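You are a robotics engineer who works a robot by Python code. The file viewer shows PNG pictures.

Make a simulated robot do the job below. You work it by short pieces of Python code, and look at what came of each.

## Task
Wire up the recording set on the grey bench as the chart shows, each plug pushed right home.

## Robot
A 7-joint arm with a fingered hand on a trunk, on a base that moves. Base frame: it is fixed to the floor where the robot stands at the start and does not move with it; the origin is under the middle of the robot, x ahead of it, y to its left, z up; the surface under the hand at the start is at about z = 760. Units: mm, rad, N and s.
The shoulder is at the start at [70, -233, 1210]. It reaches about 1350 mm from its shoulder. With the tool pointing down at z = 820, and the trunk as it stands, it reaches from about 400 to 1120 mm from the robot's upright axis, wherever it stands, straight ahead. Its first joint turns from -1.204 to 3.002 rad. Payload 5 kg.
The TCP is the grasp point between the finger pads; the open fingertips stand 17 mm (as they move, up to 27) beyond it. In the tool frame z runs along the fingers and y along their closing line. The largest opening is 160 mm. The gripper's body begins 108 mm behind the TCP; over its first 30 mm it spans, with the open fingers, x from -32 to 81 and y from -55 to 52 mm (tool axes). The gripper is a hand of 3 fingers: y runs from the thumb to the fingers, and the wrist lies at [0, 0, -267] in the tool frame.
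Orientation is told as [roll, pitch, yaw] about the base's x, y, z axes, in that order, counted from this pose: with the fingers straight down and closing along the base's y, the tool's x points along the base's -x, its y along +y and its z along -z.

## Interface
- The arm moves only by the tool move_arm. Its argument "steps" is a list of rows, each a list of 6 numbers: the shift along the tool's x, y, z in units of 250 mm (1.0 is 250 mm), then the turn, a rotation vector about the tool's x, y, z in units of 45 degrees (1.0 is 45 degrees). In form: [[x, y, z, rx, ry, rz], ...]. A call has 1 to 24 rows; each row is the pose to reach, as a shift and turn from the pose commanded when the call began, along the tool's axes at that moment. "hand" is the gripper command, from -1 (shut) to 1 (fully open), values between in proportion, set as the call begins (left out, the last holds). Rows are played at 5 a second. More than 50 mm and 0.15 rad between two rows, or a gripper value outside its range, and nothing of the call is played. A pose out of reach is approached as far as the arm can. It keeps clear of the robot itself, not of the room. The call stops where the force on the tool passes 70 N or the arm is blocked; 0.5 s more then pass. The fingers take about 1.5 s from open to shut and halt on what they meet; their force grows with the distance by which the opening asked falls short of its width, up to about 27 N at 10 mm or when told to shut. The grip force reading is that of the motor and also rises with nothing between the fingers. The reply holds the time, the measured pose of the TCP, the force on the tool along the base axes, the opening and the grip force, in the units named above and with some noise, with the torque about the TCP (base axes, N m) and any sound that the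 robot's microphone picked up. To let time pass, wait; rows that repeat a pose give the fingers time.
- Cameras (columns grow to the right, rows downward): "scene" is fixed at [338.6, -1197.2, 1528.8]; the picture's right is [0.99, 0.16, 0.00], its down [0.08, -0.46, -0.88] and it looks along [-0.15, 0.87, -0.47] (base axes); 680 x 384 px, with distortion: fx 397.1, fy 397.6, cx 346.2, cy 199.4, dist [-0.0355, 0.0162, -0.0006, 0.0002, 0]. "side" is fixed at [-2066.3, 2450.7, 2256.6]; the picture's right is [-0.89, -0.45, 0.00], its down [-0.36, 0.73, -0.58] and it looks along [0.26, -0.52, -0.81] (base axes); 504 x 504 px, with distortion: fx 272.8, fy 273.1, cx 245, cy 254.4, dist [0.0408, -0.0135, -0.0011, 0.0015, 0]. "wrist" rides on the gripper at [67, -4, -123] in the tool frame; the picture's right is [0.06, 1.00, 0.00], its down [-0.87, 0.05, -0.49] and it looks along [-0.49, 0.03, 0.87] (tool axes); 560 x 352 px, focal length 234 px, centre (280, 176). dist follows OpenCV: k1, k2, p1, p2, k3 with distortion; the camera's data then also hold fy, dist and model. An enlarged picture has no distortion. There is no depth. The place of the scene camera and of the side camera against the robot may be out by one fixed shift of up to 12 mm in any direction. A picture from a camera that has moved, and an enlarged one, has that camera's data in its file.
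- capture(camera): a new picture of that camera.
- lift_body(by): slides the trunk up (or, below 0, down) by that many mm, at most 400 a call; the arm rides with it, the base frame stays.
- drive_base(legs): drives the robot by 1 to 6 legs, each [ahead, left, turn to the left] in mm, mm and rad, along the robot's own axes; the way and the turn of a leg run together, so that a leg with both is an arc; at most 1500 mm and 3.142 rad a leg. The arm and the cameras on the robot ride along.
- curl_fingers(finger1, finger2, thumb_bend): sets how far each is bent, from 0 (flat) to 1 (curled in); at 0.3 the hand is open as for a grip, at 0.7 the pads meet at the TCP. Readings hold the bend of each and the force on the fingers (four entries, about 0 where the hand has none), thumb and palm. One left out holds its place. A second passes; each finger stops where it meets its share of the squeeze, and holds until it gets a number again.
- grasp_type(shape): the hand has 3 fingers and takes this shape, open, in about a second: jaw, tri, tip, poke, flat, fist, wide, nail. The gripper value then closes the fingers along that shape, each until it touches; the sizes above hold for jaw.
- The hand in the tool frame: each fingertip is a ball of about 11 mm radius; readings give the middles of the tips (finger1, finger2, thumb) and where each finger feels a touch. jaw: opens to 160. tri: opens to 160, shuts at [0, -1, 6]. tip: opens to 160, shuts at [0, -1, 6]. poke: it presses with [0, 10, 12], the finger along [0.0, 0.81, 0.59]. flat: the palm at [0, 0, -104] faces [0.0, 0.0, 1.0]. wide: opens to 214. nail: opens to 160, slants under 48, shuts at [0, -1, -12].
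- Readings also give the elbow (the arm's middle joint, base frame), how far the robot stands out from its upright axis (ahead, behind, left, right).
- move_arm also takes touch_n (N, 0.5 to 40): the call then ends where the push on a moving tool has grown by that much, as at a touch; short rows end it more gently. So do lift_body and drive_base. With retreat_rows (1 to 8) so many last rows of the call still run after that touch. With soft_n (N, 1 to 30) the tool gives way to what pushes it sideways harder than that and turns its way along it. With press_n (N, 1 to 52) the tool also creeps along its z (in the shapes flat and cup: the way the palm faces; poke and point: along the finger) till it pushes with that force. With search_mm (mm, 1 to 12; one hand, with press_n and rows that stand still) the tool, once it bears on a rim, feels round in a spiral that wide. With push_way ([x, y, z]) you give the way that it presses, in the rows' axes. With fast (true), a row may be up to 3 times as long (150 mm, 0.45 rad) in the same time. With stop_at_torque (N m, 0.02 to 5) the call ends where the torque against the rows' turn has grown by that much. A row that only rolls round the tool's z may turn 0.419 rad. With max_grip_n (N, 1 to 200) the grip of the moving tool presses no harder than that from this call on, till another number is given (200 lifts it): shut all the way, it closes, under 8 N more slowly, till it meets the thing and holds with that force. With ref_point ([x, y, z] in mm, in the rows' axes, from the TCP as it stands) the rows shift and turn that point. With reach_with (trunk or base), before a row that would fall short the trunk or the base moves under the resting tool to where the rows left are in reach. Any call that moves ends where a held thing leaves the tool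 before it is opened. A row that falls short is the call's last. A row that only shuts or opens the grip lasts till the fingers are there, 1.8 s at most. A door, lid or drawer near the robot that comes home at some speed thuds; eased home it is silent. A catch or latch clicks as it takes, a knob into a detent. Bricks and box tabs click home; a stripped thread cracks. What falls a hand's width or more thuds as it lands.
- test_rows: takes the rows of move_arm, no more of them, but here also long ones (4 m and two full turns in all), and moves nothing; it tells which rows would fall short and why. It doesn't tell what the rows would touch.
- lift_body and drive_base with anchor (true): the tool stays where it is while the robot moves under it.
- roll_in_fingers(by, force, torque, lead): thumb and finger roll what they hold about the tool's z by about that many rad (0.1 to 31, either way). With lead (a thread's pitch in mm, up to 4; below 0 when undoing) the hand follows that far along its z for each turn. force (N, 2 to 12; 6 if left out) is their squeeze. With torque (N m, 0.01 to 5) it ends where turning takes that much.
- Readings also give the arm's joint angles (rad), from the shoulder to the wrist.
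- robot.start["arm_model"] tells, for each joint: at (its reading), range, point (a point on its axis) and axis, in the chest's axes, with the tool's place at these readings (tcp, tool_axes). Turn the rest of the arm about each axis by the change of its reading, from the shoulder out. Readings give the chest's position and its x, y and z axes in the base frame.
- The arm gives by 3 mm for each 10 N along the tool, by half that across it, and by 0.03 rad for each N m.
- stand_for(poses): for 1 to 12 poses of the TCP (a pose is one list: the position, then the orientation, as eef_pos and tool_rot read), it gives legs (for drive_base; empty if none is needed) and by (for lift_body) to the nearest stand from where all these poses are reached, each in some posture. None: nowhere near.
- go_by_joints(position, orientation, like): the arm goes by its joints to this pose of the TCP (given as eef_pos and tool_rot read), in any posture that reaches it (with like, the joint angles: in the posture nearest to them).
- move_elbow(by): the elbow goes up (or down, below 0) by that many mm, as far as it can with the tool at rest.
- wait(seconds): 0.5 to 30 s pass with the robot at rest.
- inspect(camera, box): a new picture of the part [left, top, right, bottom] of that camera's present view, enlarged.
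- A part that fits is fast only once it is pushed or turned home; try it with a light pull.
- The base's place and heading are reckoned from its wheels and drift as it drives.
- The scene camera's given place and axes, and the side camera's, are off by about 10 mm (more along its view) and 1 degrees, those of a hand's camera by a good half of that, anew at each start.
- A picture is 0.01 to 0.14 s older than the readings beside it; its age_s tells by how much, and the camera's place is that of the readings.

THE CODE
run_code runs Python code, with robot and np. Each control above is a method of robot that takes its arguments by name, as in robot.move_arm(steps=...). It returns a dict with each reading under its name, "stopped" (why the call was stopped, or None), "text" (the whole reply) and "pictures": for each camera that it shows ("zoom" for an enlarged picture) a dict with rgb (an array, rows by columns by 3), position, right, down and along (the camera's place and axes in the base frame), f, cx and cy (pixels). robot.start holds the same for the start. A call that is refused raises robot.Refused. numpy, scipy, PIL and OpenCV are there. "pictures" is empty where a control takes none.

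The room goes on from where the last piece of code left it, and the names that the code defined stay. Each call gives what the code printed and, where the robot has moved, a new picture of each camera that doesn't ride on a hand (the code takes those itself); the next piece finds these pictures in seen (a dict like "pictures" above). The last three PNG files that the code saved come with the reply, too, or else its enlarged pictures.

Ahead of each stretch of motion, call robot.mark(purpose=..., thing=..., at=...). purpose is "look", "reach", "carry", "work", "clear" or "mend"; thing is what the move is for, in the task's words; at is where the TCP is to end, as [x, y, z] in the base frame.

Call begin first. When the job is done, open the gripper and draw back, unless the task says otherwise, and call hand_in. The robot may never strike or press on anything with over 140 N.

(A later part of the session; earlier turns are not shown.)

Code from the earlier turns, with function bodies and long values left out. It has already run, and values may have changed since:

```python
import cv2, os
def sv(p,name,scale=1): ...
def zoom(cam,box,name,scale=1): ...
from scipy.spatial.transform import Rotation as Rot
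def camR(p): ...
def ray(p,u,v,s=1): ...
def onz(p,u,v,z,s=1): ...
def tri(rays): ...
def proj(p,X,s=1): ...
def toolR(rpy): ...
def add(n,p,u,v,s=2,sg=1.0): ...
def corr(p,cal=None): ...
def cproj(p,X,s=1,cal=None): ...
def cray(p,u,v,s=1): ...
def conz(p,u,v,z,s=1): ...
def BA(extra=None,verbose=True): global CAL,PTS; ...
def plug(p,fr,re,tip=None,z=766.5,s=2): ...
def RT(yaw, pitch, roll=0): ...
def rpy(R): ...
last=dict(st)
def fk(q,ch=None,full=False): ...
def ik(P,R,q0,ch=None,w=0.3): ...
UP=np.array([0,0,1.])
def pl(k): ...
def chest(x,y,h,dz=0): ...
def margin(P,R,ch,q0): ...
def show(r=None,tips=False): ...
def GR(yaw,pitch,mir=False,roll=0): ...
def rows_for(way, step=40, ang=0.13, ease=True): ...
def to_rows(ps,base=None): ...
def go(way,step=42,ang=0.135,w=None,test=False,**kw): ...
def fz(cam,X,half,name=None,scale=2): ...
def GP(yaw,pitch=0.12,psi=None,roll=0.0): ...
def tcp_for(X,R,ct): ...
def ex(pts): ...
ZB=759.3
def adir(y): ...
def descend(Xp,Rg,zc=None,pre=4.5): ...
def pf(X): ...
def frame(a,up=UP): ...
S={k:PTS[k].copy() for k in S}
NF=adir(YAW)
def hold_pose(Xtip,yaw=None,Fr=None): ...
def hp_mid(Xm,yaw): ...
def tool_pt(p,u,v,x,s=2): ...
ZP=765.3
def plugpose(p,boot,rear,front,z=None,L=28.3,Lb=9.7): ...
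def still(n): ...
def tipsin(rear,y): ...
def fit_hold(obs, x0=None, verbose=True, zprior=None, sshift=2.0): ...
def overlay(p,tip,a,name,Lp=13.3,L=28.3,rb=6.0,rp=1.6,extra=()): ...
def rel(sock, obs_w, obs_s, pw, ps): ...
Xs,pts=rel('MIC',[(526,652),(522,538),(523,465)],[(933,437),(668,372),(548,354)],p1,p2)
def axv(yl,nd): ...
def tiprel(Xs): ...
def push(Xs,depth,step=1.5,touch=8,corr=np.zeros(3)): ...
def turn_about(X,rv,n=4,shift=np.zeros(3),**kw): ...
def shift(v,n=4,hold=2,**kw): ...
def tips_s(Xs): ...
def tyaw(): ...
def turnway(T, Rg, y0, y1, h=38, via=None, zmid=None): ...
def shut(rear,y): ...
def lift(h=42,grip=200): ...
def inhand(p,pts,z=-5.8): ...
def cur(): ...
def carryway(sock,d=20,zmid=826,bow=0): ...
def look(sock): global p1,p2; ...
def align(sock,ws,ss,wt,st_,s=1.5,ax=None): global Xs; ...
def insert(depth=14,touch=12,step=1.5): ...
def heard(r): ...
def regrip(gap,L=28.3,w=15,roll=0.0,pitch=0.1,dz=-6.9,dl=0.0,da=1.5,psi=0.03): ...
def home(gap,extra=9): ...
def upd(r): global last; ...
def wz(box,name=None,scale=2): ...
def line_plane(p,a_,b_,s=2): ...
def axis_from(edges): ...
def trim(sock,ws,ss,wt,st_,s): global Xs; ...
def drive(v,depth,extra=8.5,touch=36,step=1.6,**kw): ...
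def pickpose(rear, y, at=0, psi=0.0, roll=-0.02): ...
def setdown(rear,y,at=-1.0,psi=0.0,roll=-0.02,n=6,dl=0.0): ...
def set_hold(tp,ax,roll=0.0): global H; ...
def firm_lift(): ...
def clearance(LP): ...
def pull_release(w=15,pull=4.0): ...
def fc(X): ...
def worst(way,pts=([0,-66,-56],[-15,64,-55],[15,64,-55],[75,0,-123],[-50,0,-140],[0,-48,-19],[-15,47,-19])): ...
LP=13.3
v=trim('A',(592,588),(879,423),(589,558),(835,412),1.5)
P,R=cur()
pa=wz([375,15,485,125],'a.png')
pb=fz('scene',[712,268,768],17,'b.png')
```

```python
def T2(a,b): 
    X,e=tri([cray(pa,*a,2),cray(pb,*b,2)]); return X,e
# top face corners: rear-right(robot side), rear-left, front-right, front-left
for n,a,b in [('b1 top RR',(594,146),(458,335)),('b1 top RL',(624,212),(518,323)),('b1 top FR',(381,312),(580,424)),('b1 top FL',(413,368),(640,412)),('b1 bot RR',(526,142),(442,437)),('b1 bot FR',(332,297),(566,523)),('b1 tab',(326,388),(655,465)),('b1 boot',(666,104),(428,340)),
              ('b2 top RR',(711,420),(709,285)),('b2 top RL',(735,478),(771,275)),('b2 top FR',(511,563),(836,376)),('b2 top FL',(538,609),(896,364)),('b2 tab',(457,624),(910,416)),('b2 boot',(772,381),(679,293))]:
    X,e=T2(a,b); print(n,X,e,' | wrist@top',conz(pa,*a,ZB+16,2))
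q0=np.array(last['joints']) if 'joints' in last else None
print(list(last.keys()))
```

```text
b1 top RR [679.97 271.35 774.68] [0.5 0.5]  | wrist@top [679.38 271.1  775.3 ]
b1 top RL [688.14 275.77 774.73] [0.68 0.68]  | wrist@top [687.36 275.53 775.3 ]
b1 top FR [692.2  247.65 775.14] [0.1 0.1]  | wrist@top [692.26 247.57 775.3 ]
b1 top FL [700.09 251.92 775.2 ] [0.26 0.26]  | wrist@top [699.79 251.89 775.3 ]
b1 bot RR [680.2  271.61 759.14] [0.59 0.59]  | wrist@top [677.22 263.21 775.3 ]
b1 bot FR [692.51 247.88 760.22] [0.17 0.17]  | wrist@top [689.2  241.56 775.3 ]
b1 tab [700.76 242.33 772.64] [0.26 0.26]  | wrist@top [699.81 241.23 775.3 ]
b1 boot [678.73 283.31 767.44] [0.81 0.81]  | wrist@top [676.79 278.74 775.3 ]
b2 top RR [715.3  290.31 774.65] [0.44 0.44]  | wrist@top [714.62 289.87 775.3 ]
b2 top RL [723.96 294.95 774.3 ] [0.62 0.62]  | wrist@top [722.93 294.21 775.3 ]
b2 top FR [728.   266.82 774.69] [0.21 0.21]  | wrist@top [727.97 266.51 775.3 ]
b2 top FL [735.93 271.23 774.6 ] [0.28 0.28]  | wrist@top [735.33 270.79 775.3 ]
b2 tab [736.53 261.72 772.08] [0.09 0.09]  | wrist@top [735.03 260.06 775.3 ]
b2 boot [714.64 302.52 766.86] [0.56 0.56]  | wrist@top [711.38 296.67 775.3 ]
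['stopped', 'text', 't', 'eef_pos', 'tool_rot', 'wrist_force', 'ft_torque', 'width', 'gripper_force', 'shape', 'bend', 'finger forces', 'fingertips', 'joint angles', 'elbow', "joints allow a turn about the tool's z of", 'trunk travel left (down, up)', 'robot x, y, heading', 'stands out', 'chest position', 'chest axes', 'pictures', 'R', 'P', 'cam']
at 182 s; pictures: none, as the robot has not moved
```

```python
q0=np.array(last['joint angles']); print(last['stands out'],last['robot x, y, heading'],last['chest position'],last['elbow'])
Rins=hold_pose(S['A'])[1]
def ins(s,d): return (hold_pose(S[s]+d*NF)[0],Rins)
poses={'b1':(np.array([672,268,759.]),GP(np.radians(-63),0,psi=0)),'b2':(np.array([731,299,759.]),GP(np.radians(-63),0,psi=0)),'hCAM':ins('hCAM',14),'CAM':ins('CAM',14),'CAMb':ins('CAM',-40),
 'r1':(np.array([688,160,759.]),GP(np.radians(100),0,psi=0)),'LEFT':ins('LEFT',20),'LEFTb':ins('LEFT',-40),'g1':(np.array([558,65,759.]),GP(np.radians(-76.4),0,psi=0,roll=0.12)),'g2':(np.array([597,74,759.]),GP(np.radians(-76.4),0,psi=0)),'B':ins('B',20),'RIGHT':ins('RIGHT',20)}
for b in [(-100,250,0),(-100,300,0),(-60,280,0),(-100,280,-0.15),(-100,280,0.15),(-140,280,0)]:
    ch=chest(*b); out=[]
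    for k,(P_,R_) in poses.items():
        qq=q0.copy(); qq[6]=np.clip(1.7-np.arctan2(-R_[1,0],-R_[0,0])-0.3,-2.8,2.8); qq[0]=1.4
        m,q,e=margin(P_,R_,ch,qq); out.append('%s %.2f%s(q7 %.1f)'%(k,m,'' if e<2 else '!',q[6]))
    print(b,' '.join(out))
```

```text
[768.0, 280.0, 280.0, 334.0] [-2.4, -3.1, -0.001] [5.7, -2.3, 1207.5] [611.1, -255.1, 1344.4]
(-100, 250, 0) b1 0.41(q7 2.5) b2 0.41(q7 2.4) hCAM 0.40(q7 1.5) CAM 0.40(q7 1.5) CAMb 0.41(q7 1.6) r1 0.40(q7 -0.5) LEFT 0.24(q7 1.5) LEFTb 0.29(q7 1.6) g1 0.32(q7 2.7) g2 0.37(q7 2.6) B 0.38(q7 1.4) RIGHT 0.31(q7 0.8)
(-100, 300, 0) b1 0.41(q7 2.5) b2 0.41(q7 2.4) hCAM 0.39(q7 1.4) CAM 0.40(q7 1.5) CAMb 0.41(q7 1.6) r1 0.39(q7 -0.5) LEFT 0.33(q7 1.5) LEFTb 0.37(q7 1.6) g1 0.38(q7 2.6) g2 0.36(q7 2.5) B 0.37(q7 1.3) RIGHT 0.30(q7 0.7)
(-60, 280, 0) b1 0.41(q7 2.5) b2 0.41(q7 2.5) hCAM 0.40(q7 1.5) CAM 0.41(q7 1.6) CAMb 0.42(q7 1.7) r1 0.40(q7 -0.4) LEFT 0.33(q7 1.6) LEFTb 0.36(q7 1.7) g1 0.31(q7 2.7) g2 0.36(q7 2.6) B 0.38(q7 1.4) RIGHT 0.29(q7 0.8)
(-100, 280, -0.15) b1 0.42(q7 2.4) b2 0.40(q7 2.3) hCAM 0.40(q7 1.4) CAM 0.34(q7 1.4) CAMb 0.38(q7 1.6) r1 0.42(q7 -0.5) LEFT 0.09(q7 1.3) LEFTb 0.16(q7 1.5) g1 0.40(q7 2.6) g2 0.39(q7 2.5) B 0.40(q7 1.3) RIGHT 0.34(q7 0.8)
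(-100, 280, 0.15) b1 0.39(q7 2.5) b2 0.39(q7 2.4) hCAM 0.37(q7 1.5) CAM 0.39(q7 1.6) CAMb 0.39(q7 1.7) r1 0.37(q7 -0.5) LEFT 0.38(q7 1.6) LEFTb 0.40(q7 1.7) g1 0.33(q7 2.6) g2 0.33(q7 2.6) B 0.35(q7 1.4) RIGHT 0.24(q7 0.8)
(-140, 280, 0) b1 0.41(q7 2.4) b2 0.40(q7 2.3) hCAM 0.38(q7 1.4) CAM 0.38(q7 1.4) CAMb 0.40(q7 1.5) r1 0.39(q7 -0.6) LEFT 0.24(q7 1.4) LEFTb 0.30(q7 1.5) g1 0.39(q7 2.6) g2 0.37(q7 2.5) B 0.37(q7 1.3) RIGHT 0.31(q7 0.7)
at 182 s; pictures: none, as the robot has not moved
```

```python
P_before,R_before=cur(); pw_before=wz([180,20,460,250],None)
robot.mark(purpose='reach',thing='blue plug',at=[680,272,790])
r=upd(robot.drive_base(legs=[[-98,297,0]],anchor=True)); show(); print(r['robot x, y, heading'],r['elbow'],r['text'][:300])
p1=wz(None,'a.png'); p2=fz('scene',[740,200,790],60,'b.png')
```

```text
t 188.5 pos [720.5, 144.1, 858.2] rot [0.006, -0.051, -0.282] F [0.4, 0.1, 0.2] T [0.0, -0.03, -0.04] w 21.2 grip 0.0 stop None
   q [1.899, 0.508, -2.058, 1.702, -1.203, 0.187, 1.452] tips [[14.8, 22.4, -10.5], [-14.7, 22.1, -11.9], [-0.3, -23.6, -13.6]] ff [0.0, 0.0, 0.1, 0.0, 0.0, 0.1]
[-95.7, 291.2, 0.001] [457.8, -181.8, 1358.0] t: 188.5
eef_pos: [720.5, 144.1, 858.2]
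tool_rot: [0.006, -0.051, -0.282]
wrist_force: [0.4, 0.1, 0.2]
ft_torque: [0.0, -0.03, -0.04]
width: 21.2
gripper_force: 0.0
shape: nail
bend: [0.7, 0.7, 0.55]
finger forces: [0.0, 0.0, 0.1, 0.0, 0.0, 0.1]
fingertips: [[14.8, 22.4, -10.5], [-14.7, 22.1, -11.9]
at 189 s; pictures: scene, side, a.png, b.png
```

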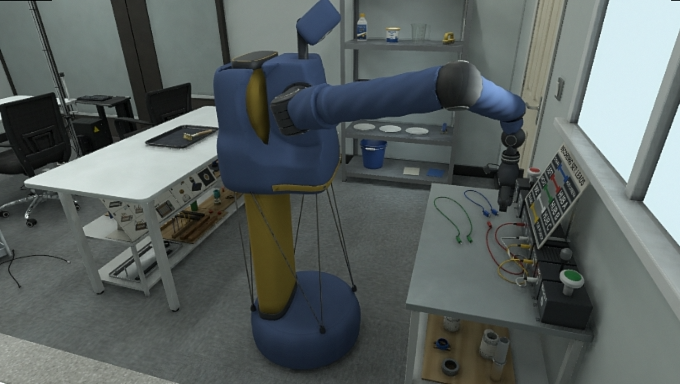

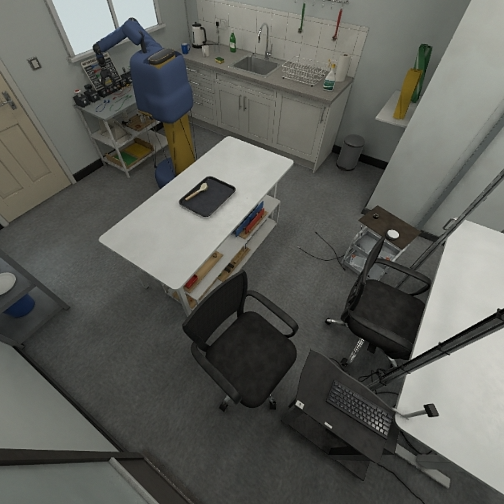

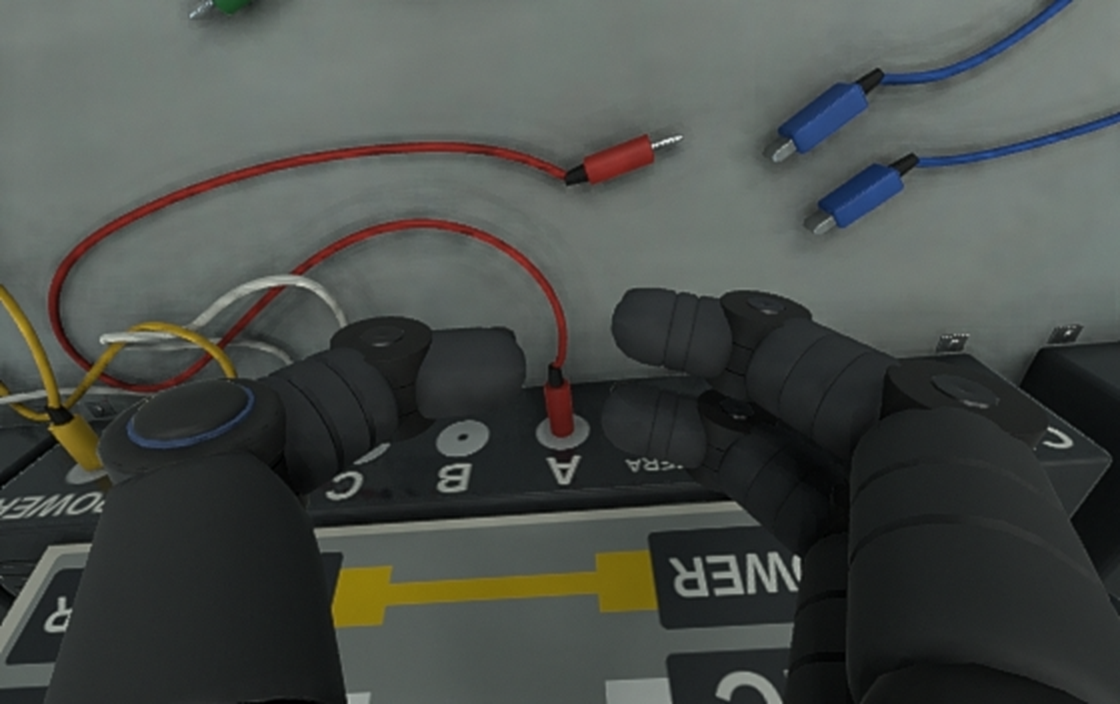

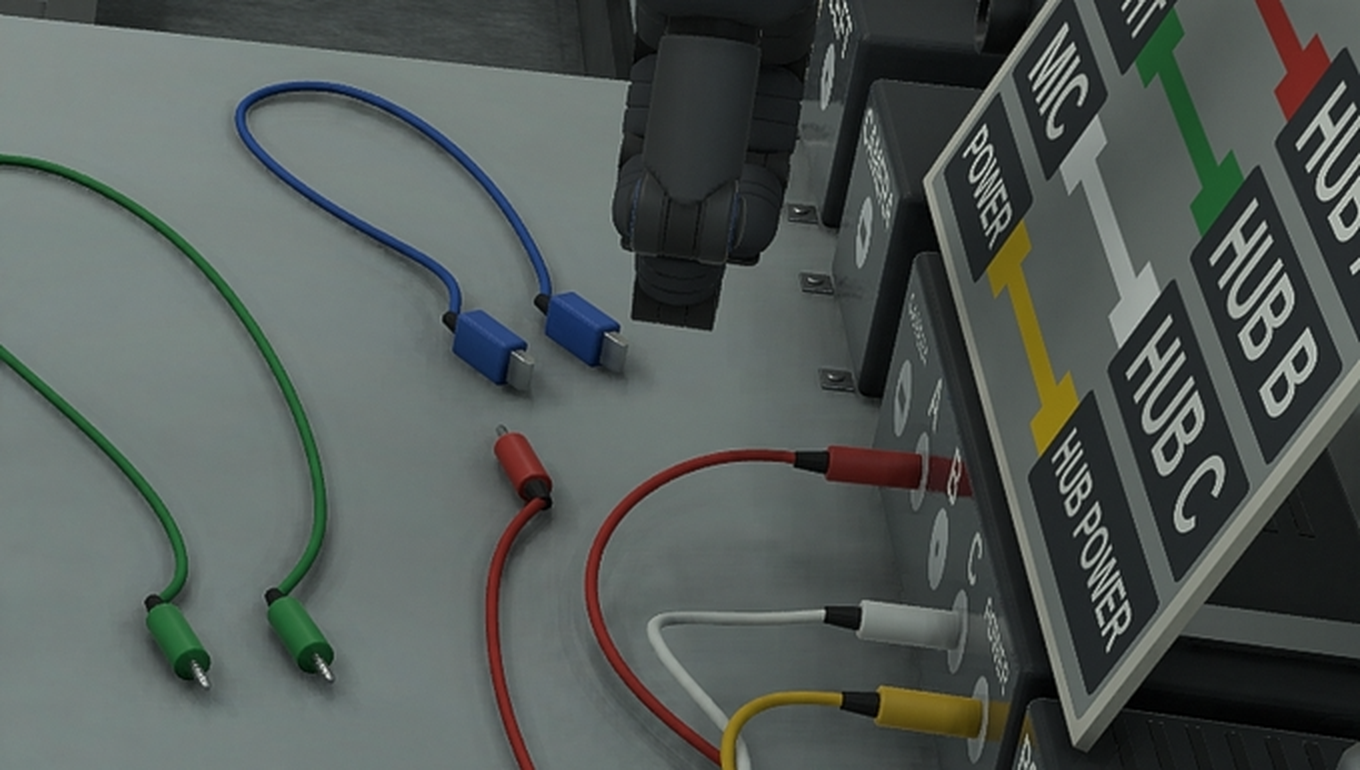

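```python
pw_after=wz([180,20,460,250],None)
g0=cv2.cvtColor(pw_before['rgb'],cv2.COLOR_RGB2GRAY); g1=cv2.cvtColor(pw_after['rgb'],cv2.COLOR_RGB2GRAY)
pts=cv2.goodFeaturesToTrack(g0[:130],40,0.03,8); p_,st_,er=cv2.calcOpticalFlowPyrLK(g0,g1,pts,None,winSize=(31,31),maxLevel=3)
D=[];XX=[]
for a,b in zip(pts[:,0],p_[:,0]):
    Xa=conz(pw_before,*a,ZP,1); Xb=conz(pw_after,*b,ZP,1); D.append(Xa-Xb); XX.append(Xa)
D=np.array(D); XX=np.array(XX); print(np.c_[XX[:,:2],D[:,:2]].round(1)); print(np.median(D,0))
```

```text
[[685.6 194.1  -2.    4.5]
 [684.8 206.1  -2.    4.8]
 [696.4 251.3  -2.    5. ]
 [720.8 298.8  -2.    5. ]
 [684.8 280.   -2.1   5.1]
 [686.9 164.4  -1.9   4.7]
 [702.2 244.6  -2.1   5.1]
 [676.5 283.2  -2.    5. ]
 [693.1 155.7  -2.    4.9]
 [684.7 199.1  -2.    4.7]
 [679.6 274.9  -2.    5. ]
 [715.7 293.2  -2.    4.9]
 [715.2 305.3  -2.    5. ]
 [687.7 156.3  -1.9   4.8]
 [693.  165.   -2.    4.9]
 [701.2 254.3  -2.    5. ]]
[-2.01  4.93  0.  ]
at 189 s; pictures: 393_zoom.png
```

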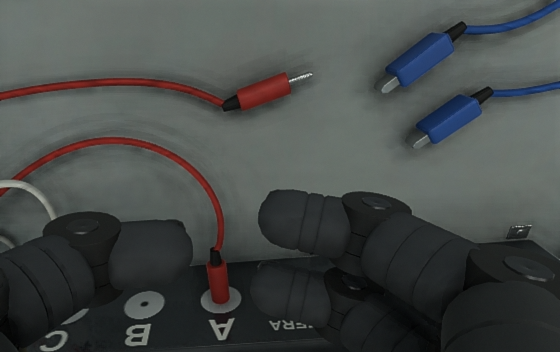

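```python
ODO=np.array([-2.0,4.5,0.]); _upd0=upd
def upd(r):
    _upd0(r); last['P']=last['P']+ODO; return r
last['P']=last['P']+ODO
yb=np.radians(-62.8); db=adir(yb); lb=np.cross(UP,db)
GM=np.array([707.9,271.2,ZB]); Rb=GP(yb,0,psi=0)
Tb=GM-37*lb+15*db+[0,0,47]
robot.mark(purpose='reach',thing='blue plugs',at=list(Tb-[0,0,25]))
way=[(Tb+[0,0,0],Rb)]; P,R=cur(); way=[((P+Tb)/2+[0,0,16],Rot.from_matrix([R,Rb]).mean().as_matrix()),(Tb,Rb)]
worst(way); go(way,w=52); print(last['bend'])
p1=wz(None,'a.png'); p2=fz('scene',[700,265,790],32,'b.png')
```

```text
least gap (centre) 73.0 [-15, 47, -19] [738.6  231.01 858.7 ]
t 190.4 pos [684.7, 235.4, 805.7] rot [0.001, 0.002, -1.096] F [0.3, 0.0, 0.4] T [0.0, 0.0, 0.0] w 51.2 grip 0.1 stop None
   q [1.789, 0.398, -1.99, 1.698, -1.215, 0.152, 2.384] tips [[14.8, 35.8, -7.5], [-14.8, 36.4, -9.0], [0.0, -38.0, -10.4]] ff [0.1, 0.1, 0.0, 0.0, 0.0, 0.0]
[0.6, 0.6, 0.46]
at 190 s; pictures: scene, side, a.png, b.png
```

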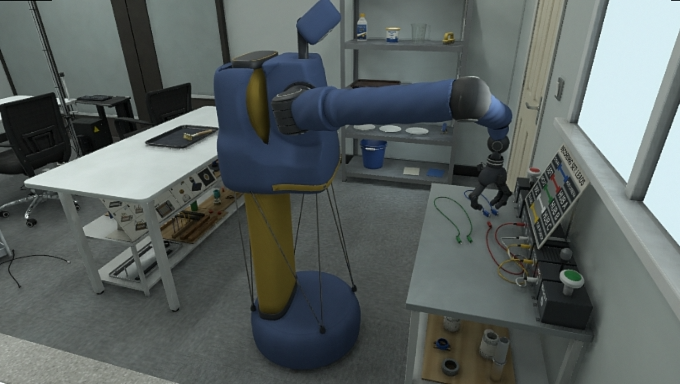

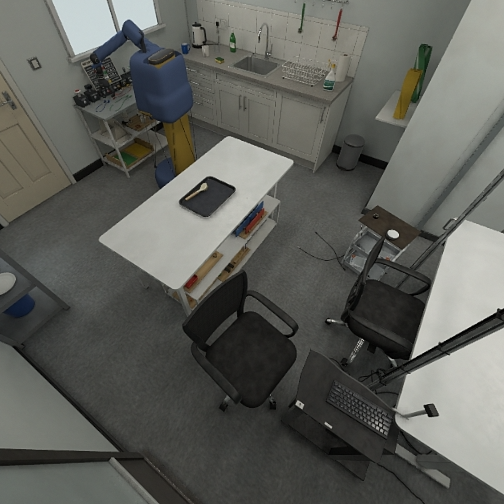

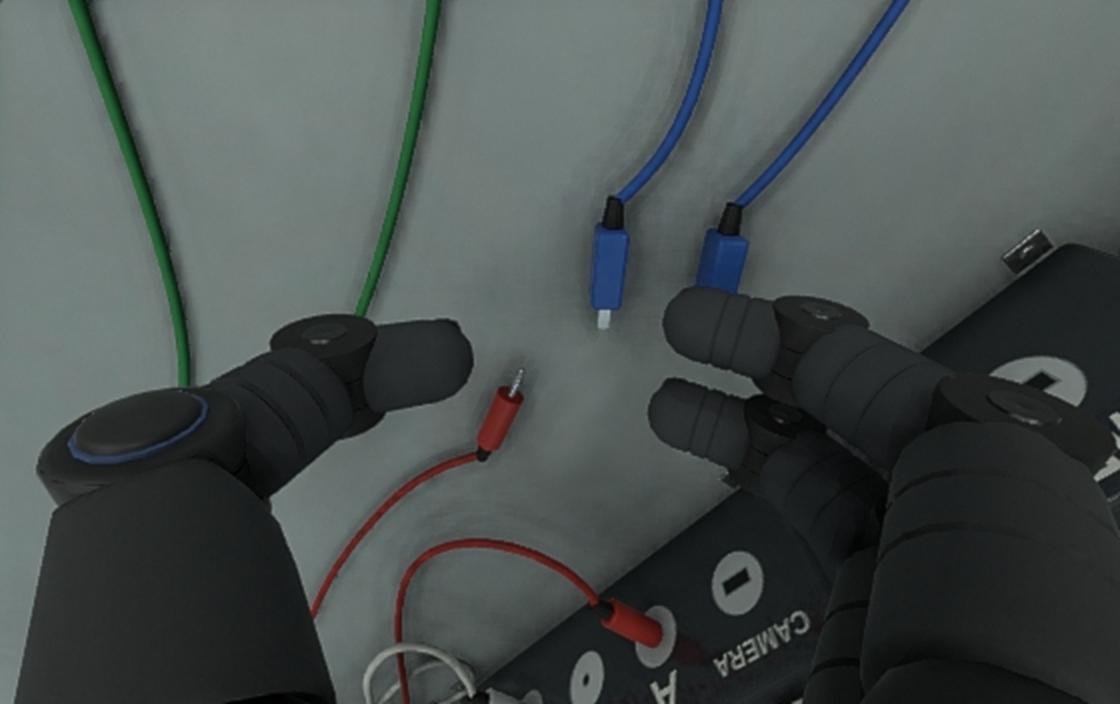

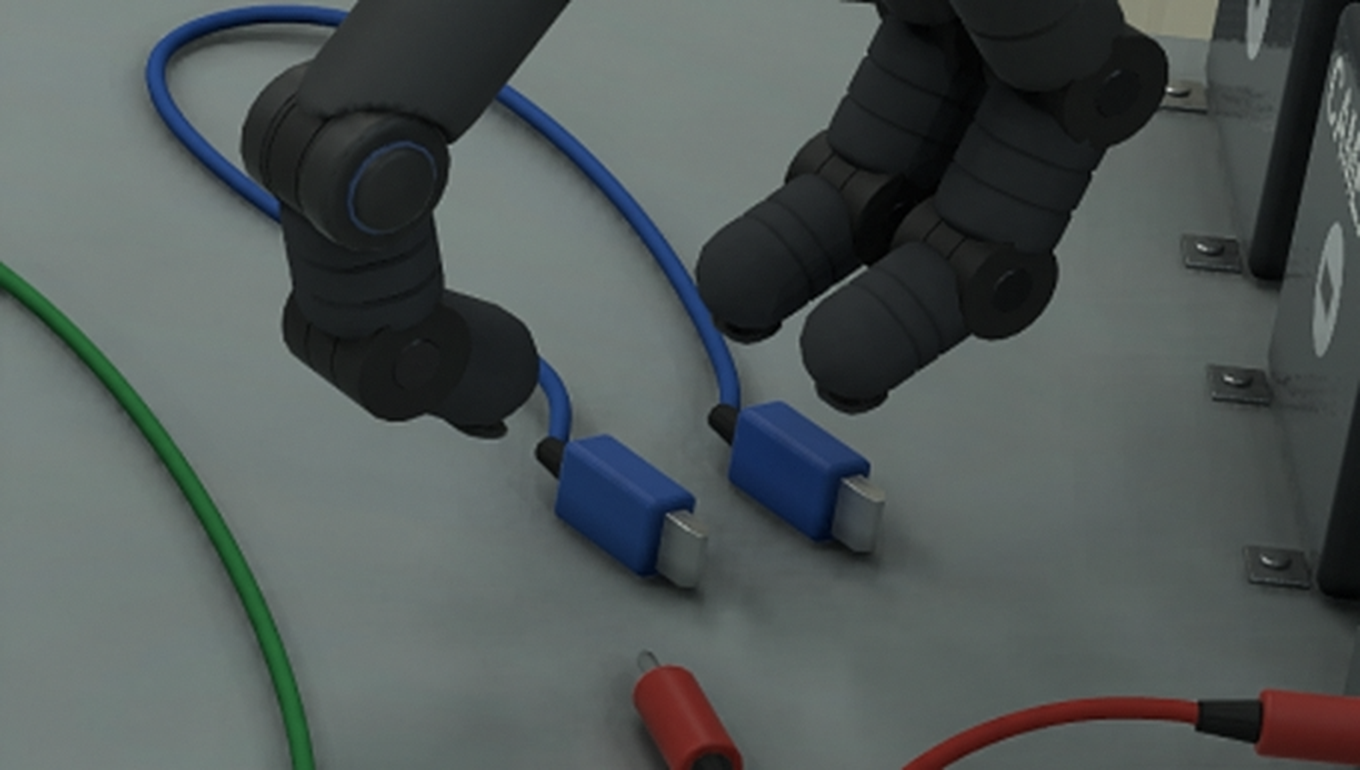

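```python
p1=wz([270,85,410,185],'a.png')
P,R=cur()
for nm,X in [('b1',[690,261.6,775.3]),('b2',[725.8,280.8,775.3])]: print(nm,cproj(p1,X,2))
print([P+R@np.array(t) for t in last['fingertips']])
```

```text
b1 [334.63 338.94]
b2 [748.61 357.57]
[array([707.62, 269.09, 813.27]), array([721.71, 243.04, 814.68]), array([648.79, 222.13, 816.11])]
at 190 s; pictures: a.png
```

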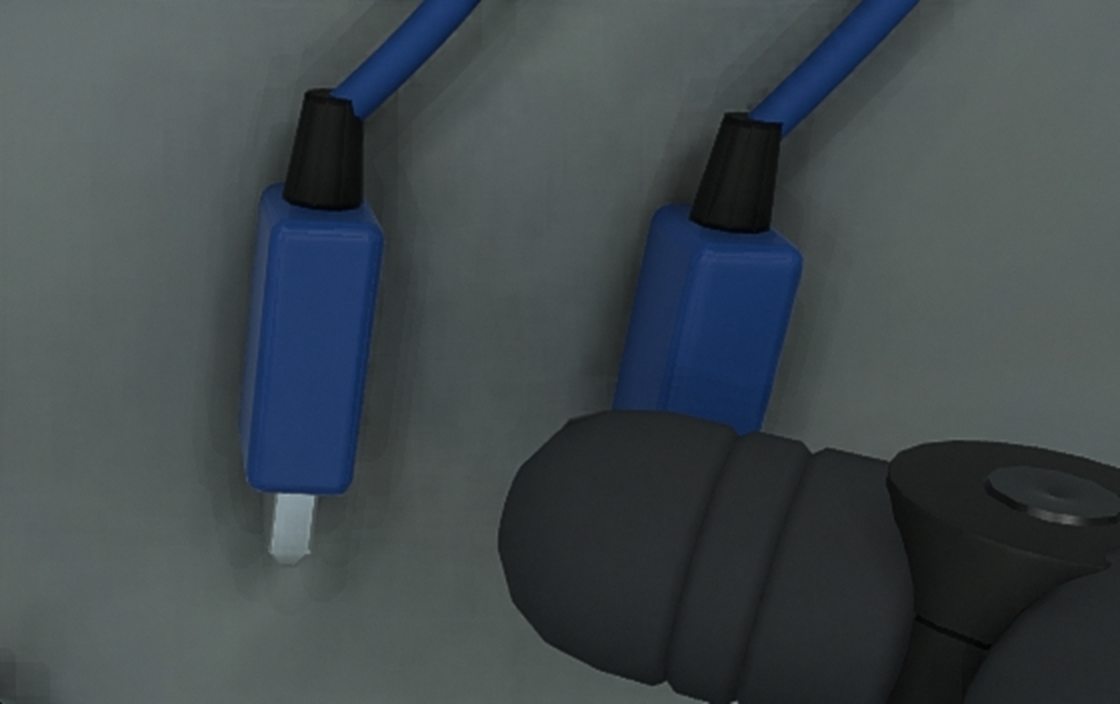

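```python
b1r,b1f=conz(p1,328,222,775,2),conz(p1,299,492,775,2); b2r=conz(p1,748,250,775,2); print(b1r,b1f,b2r,np.linalg.norm(b1r-b1f))
b1m=(b1r+b1f)/2; b1m[2]=ZB; b2m=b2r+14*db; b2m[2]=ZB
Rt=GP(yb,0,psi=0,roll=0.05); f1=np.array(last['fingertips'][0])
def tipat(X,t,R_): return (np.array(X)-R_@np.array(t,float),R_)
w1=[tipat(b1m+19*lb+[0,0,32],f1,Rt),tipat(b1m+17*lb+[0,0,20.3],f1,Rt)]
print([w1[1][0]+Rt@np.array(t)-[0,0,ZB] for t in last['fingertips']])
robot.mark(purpose='work',thing='tip the blue plug flat',at=list(w1[1][0]-14*lb))
P,R=cur()
ps=rows_for(w1,step=13)+[tipat(b1m+(17-d)*lb+[0,0,20.3+h],f1,Rt) for d,h in [(2.5,0.3),(5,1.2),(7.5,2.2),(10,3.0),(12.5,3.3),(15,3.3)]]
r=upd(robot.move_arm(steps=to_rows(ps),touch_n=10)); show()
p1=wz([230,85,410,205],'a.png'); p2=fz('scene',[700,265,775],24,'b.png')
```

```text
[683.11 270.66 775.  ] [696.13 246.23 775.  ] [718.77 288.89 775.  ] 27.680134033595493
[array([704.74, 266.21,  20.3 ]), array([718.74, 240.13,  21.83]), array([645.82, 219.29,  19.51])]
t 193.5 pos [668.8, 227.3, 774.4] rot [0.048, 0.001, -1.098] F [0.0, 0.0, 0.0] T [-0.02, -0.02, 0.0] w 51.2 grip 0.1 stop None
   q [1.761, 0.435, -2.016, 1.765, -1.15, 0.059, 2.414] tips [[14.8, 35.8, -7.5], [-14.8, 36.4, -9.0], [0.0, -38.0, -10.4]] ff [0.2, 0.1, 0.0, 0.0, 0.1, 0.1]
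at 193 s; pictures: scene, side, a.png, b.png
```

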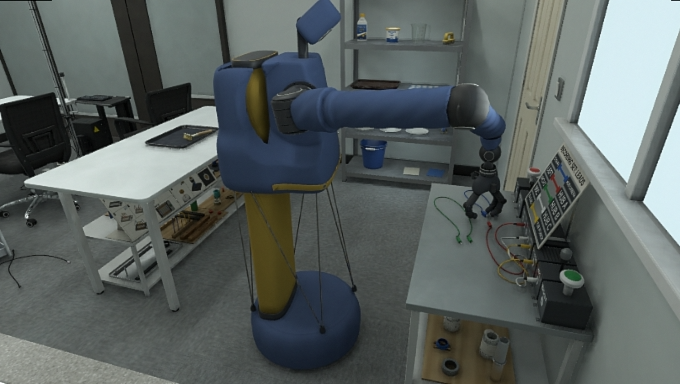

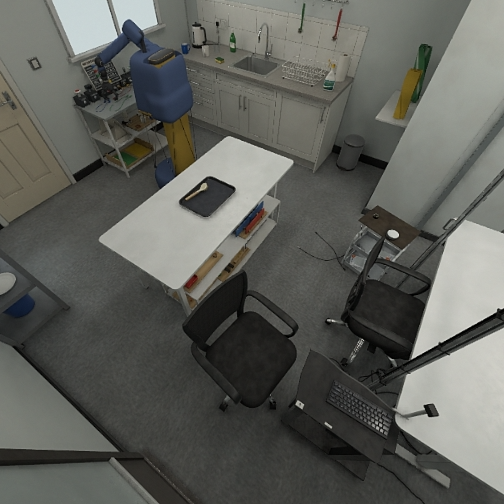

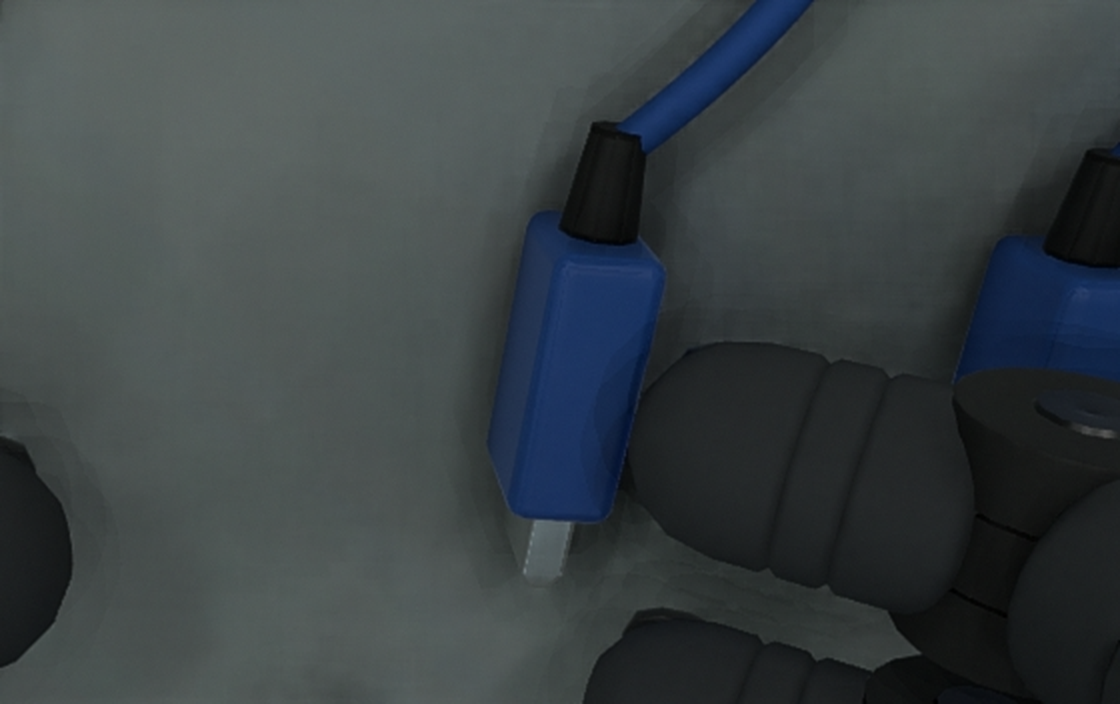

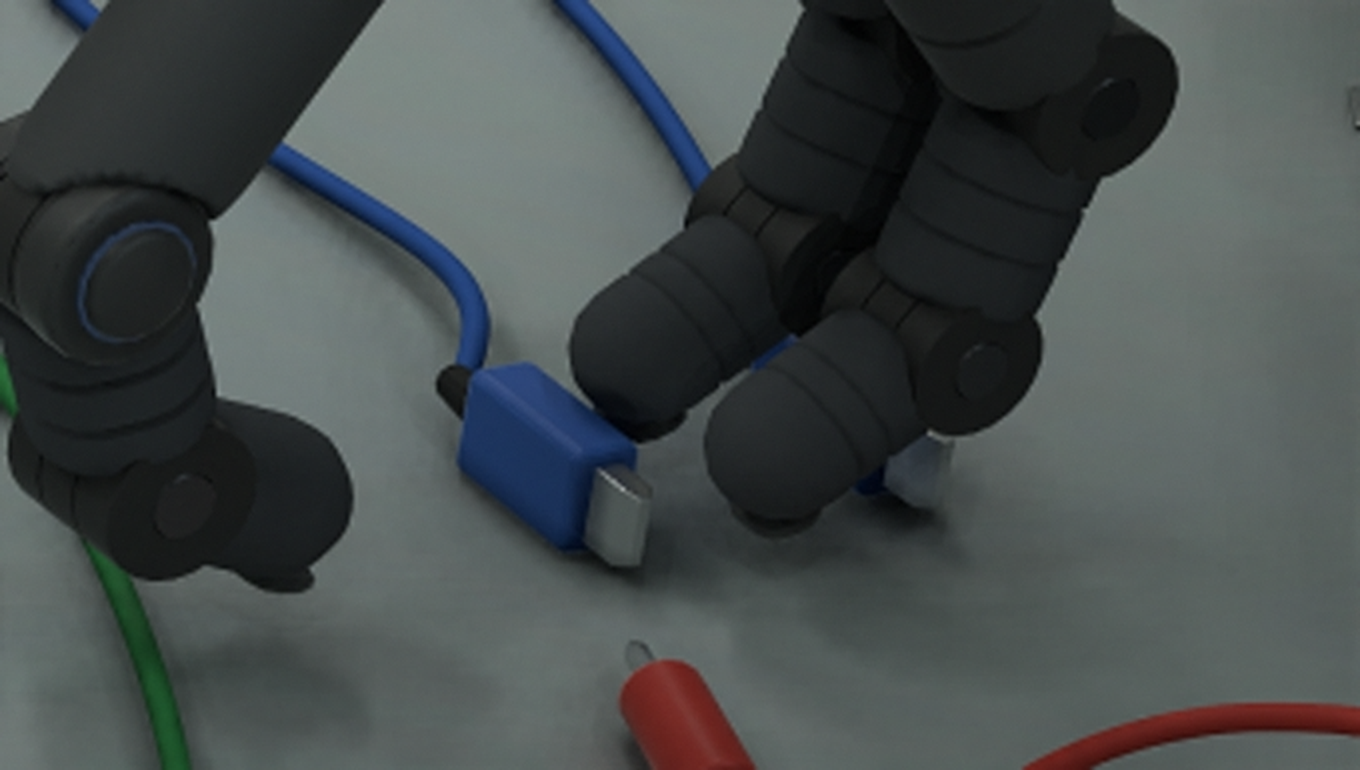

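```python
b1r,b1f=conz(p1,612,268,775,2),conz(p1,560,519,775,2); print(b1r,b1f,np.degrees(np.arctan2(*(b1f-b1r)[1::-1])))
b1m=(b1r+b1f)/2; b1m[2]=ZB
P,R=cur(); Xf=P+R@f1; print('finger now',(Xf-b1m)@lb,(Xf-b1m)@db,Xf[2]-ZB)
robot.mark(purpose='mend',thing='tip the blue plug flat',at=list(tipat(b1m-13*lb+[0,0,25],f1,R)[0]))
go([tipat(b1m+12*lb+[0,0,29.5],f1,R),tipat(b1m+3*lb+[0,0,31],f1,R),tipat(b1m-2.3*lb+[0,0,29],f1,R)],step=7)
P,R=cur(); Xf=P+R@f1; print('finger now',(Xf-b1m)@lb,(Xf-b1m)@db,Xf[2]-ZB)
r=shift([0,0,-4.8],n=8,hold=0,touch_n=1.2)
P,R=cur(); Xf=P+R@f1; print('finger now',(Xf-b1m)@lb,(Xf-b1m)@db,Xf[2]-ZB,last.get('touch'))
p1=wz([230,85,410,205],'a.png'); p2=fz('scene',[690,260,775],20,'b.png')
```

```text
[675.42 267.08 775.  ] [686.77 242.94 775.  ] -64.80566798789594
finger now 12.590109080811537 0.38083646147148076 23.658998047661726
t 194.4 pos [655.1, 220.5, 778.9] rot [0.047, 0.0, -1.095] F [-0.4, -0.3, 0.4] T [0.02, 0.02, -0.01] w 51.2 grip 0.1 stop None
   q [1.768, 0.457, -2.007, 1.812, -1.161, 0.049, 2.433] tips [[14.8, 35.8, -7.5], [-14.8, 36.4, -9.0], [0.0, -38.0, -10.4]] ff [0.0, 0.1, 0.0, 0.0, 0.1, 0.1]
finger now -3.23727660962703 -1.2015706764567218 29.068528099900277
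t 196.1 pos [655.9, 220.4, 777.9] rot [0.05, 0.001, -1.098] F [-0.6, 0.6, 0.3] T [0.01, -0.01, -0.02] w 51.4 grip 0.0 stop stopped in row 6: the force on the tool changed by as much as was asked; the commanded pose now lies on the row's line, as far along as the tool got
   q [1.766, 0.457, -2.007, 1.806, -1.162, 0.049, 2.429] tips [[14.8, 36.6, -8.5], [-14.8, 36.4, -9.0], [0.0, -38.0, -10.4]] ff [0.4, 0.1, 0.0, 0.0, 0.1, 0.1]
[]
finger now -2.457255311067735 0.01138717374520633 27.129114437556495 [[8.7, 31.4, 3.0], None, None]
at 196 s; pictures: scene, side, a.png, b.png
```

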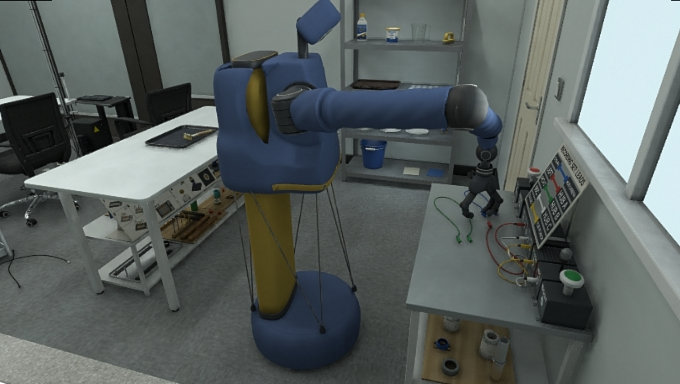

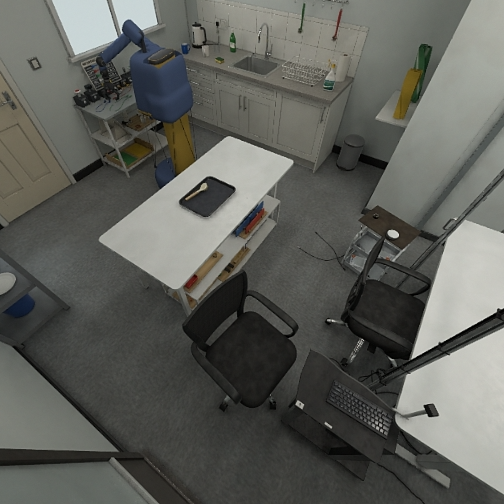

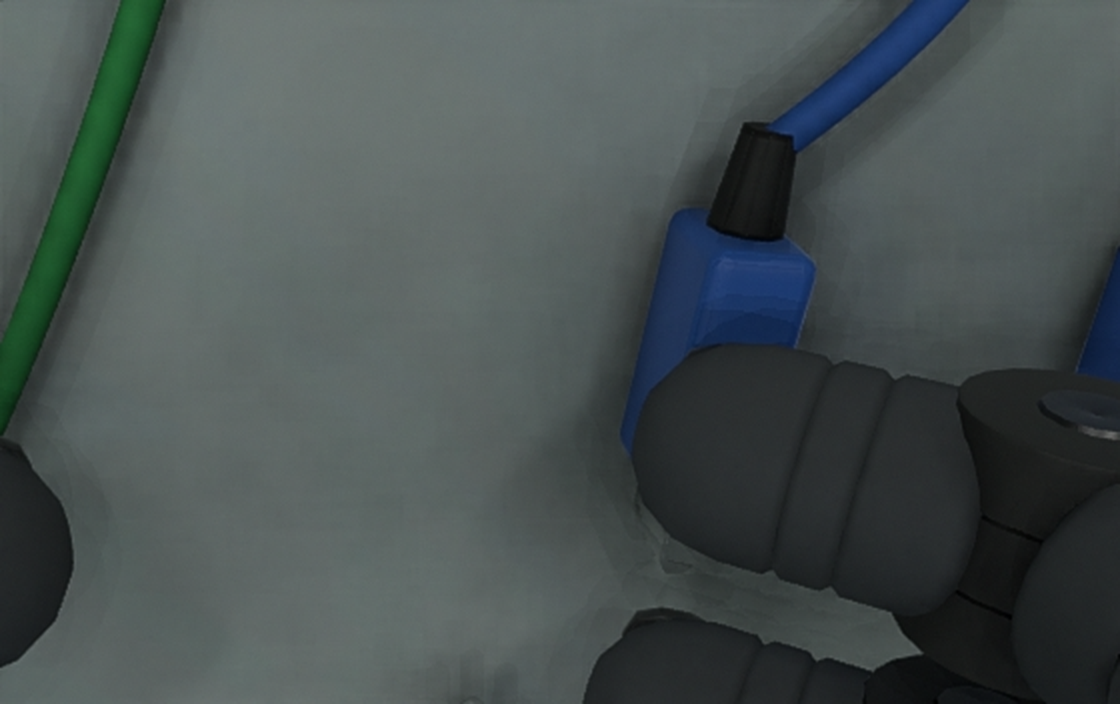

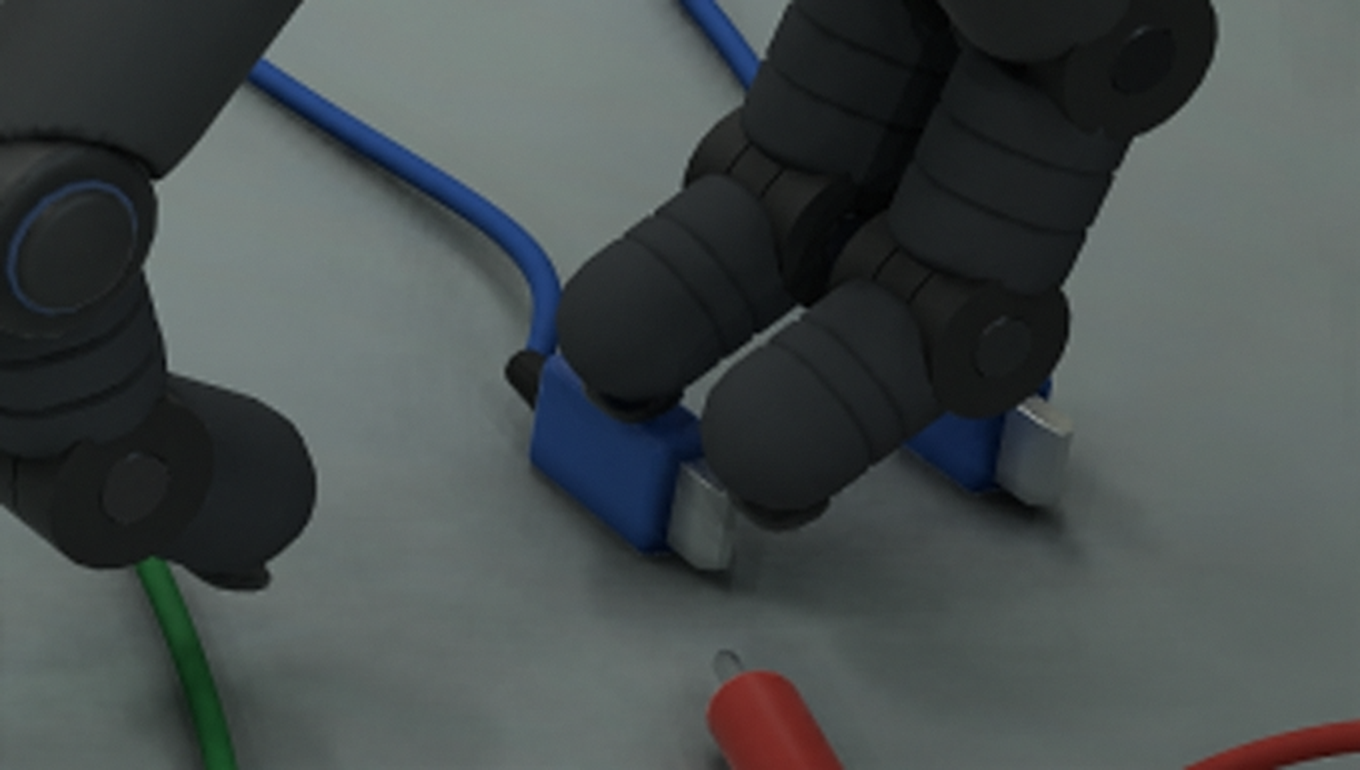

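```python
p2=fz('scene',[684,252,778],10,'b.png')
P,R=cur(); X0=P+R@np.array(last['fingertips'][1])
J=np.array([(cproj(p2,X0+v,2)-cproj(p2,X0,2)) for v in (db,lb,UP)]); print(J,cproj(p2,X0,2),cproj(p2,P+R@np.array(last['fingertips'][0]),2))
for k in range(3):
    r=robot.capture(camera='wrist'); print(r.get('touch'),r.get('finger forces'))
```

```text
[[ 4.89  3.57]
 [ 6.56 -1.23]
 [ 1.26 -6.81]] [813.03 426.85] [671.82 325.52]
None None
None None
None None
at 196 s; pictures: b.png
```

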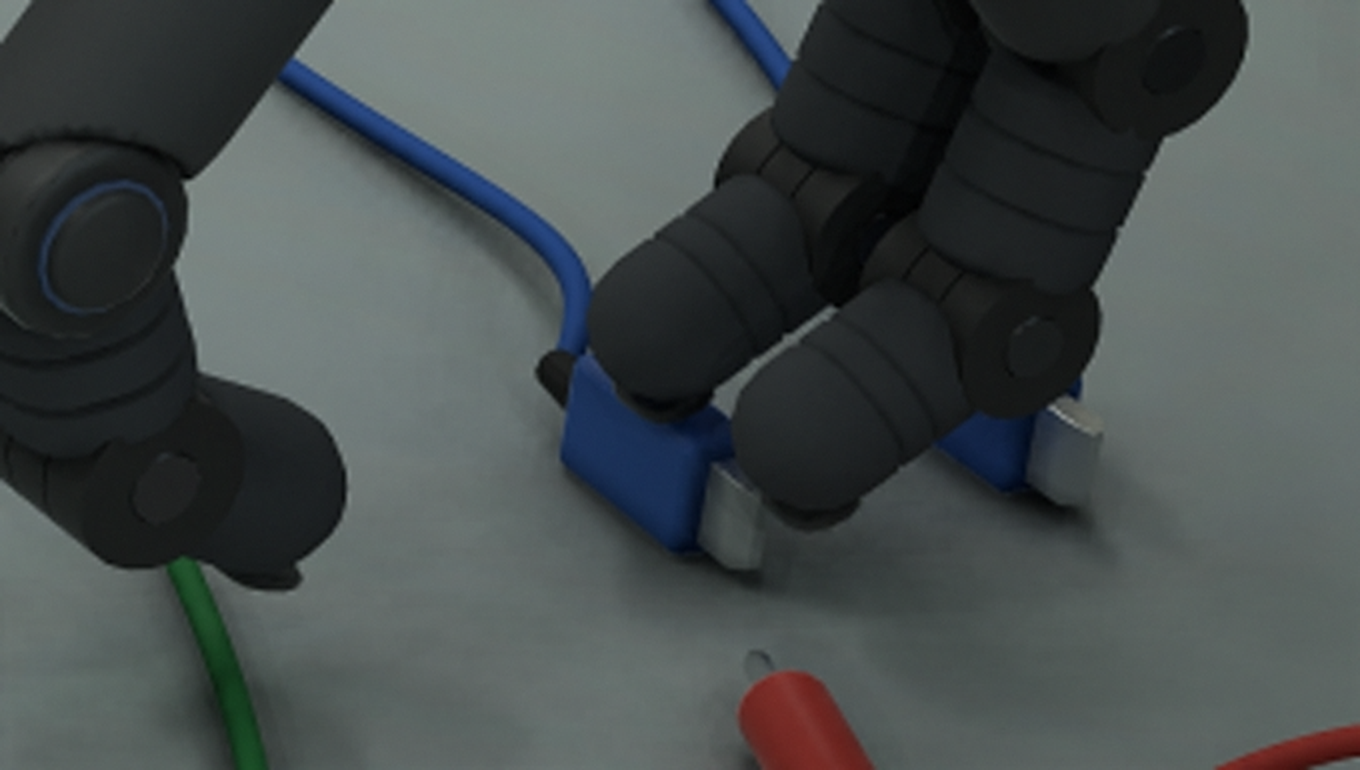

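```python
P,R=cur()
ps=[(P-d*lb+[0,0,-h],R) for d,h in [(0,0.8),(1.5,1.0),(3.5,1.3),(5.5,1.8),(7.5,2.5),(9.5,3.1),(12,3.3)]]
r=upd(robot.move_arm(steps=to_rows(ps),touch_n=9)); show(); print(last.get('touch'))
p1=wz([230,85,410,205],'a.png'); p2=fz('scene',[685,258,775],20,'b.png')
```

```text
t 197.9 pos [643.5, 214.1, 774.9] rot [0.05, 0.002, -1.098] F [-1.1, 0.0, 2.4] T [0.06, -0.04, 0.01] w 51.4 grip 0.0 stop None
   q [1.761, 0.473, -2.005, 1.838, -1.161, 0.03, 2.442] tips [[14.8, 36.6, -8.5], [-14.8, 36.4, -9.0], [0.0, -38.0, -10.4]] ff [2.2, 0.0, 0.0, 0.1, 0.0, 0.0]
[[15.3, 41.9, 0.5], None, None]
at 198 s; pictures: scene, side, a.png, b.png
```

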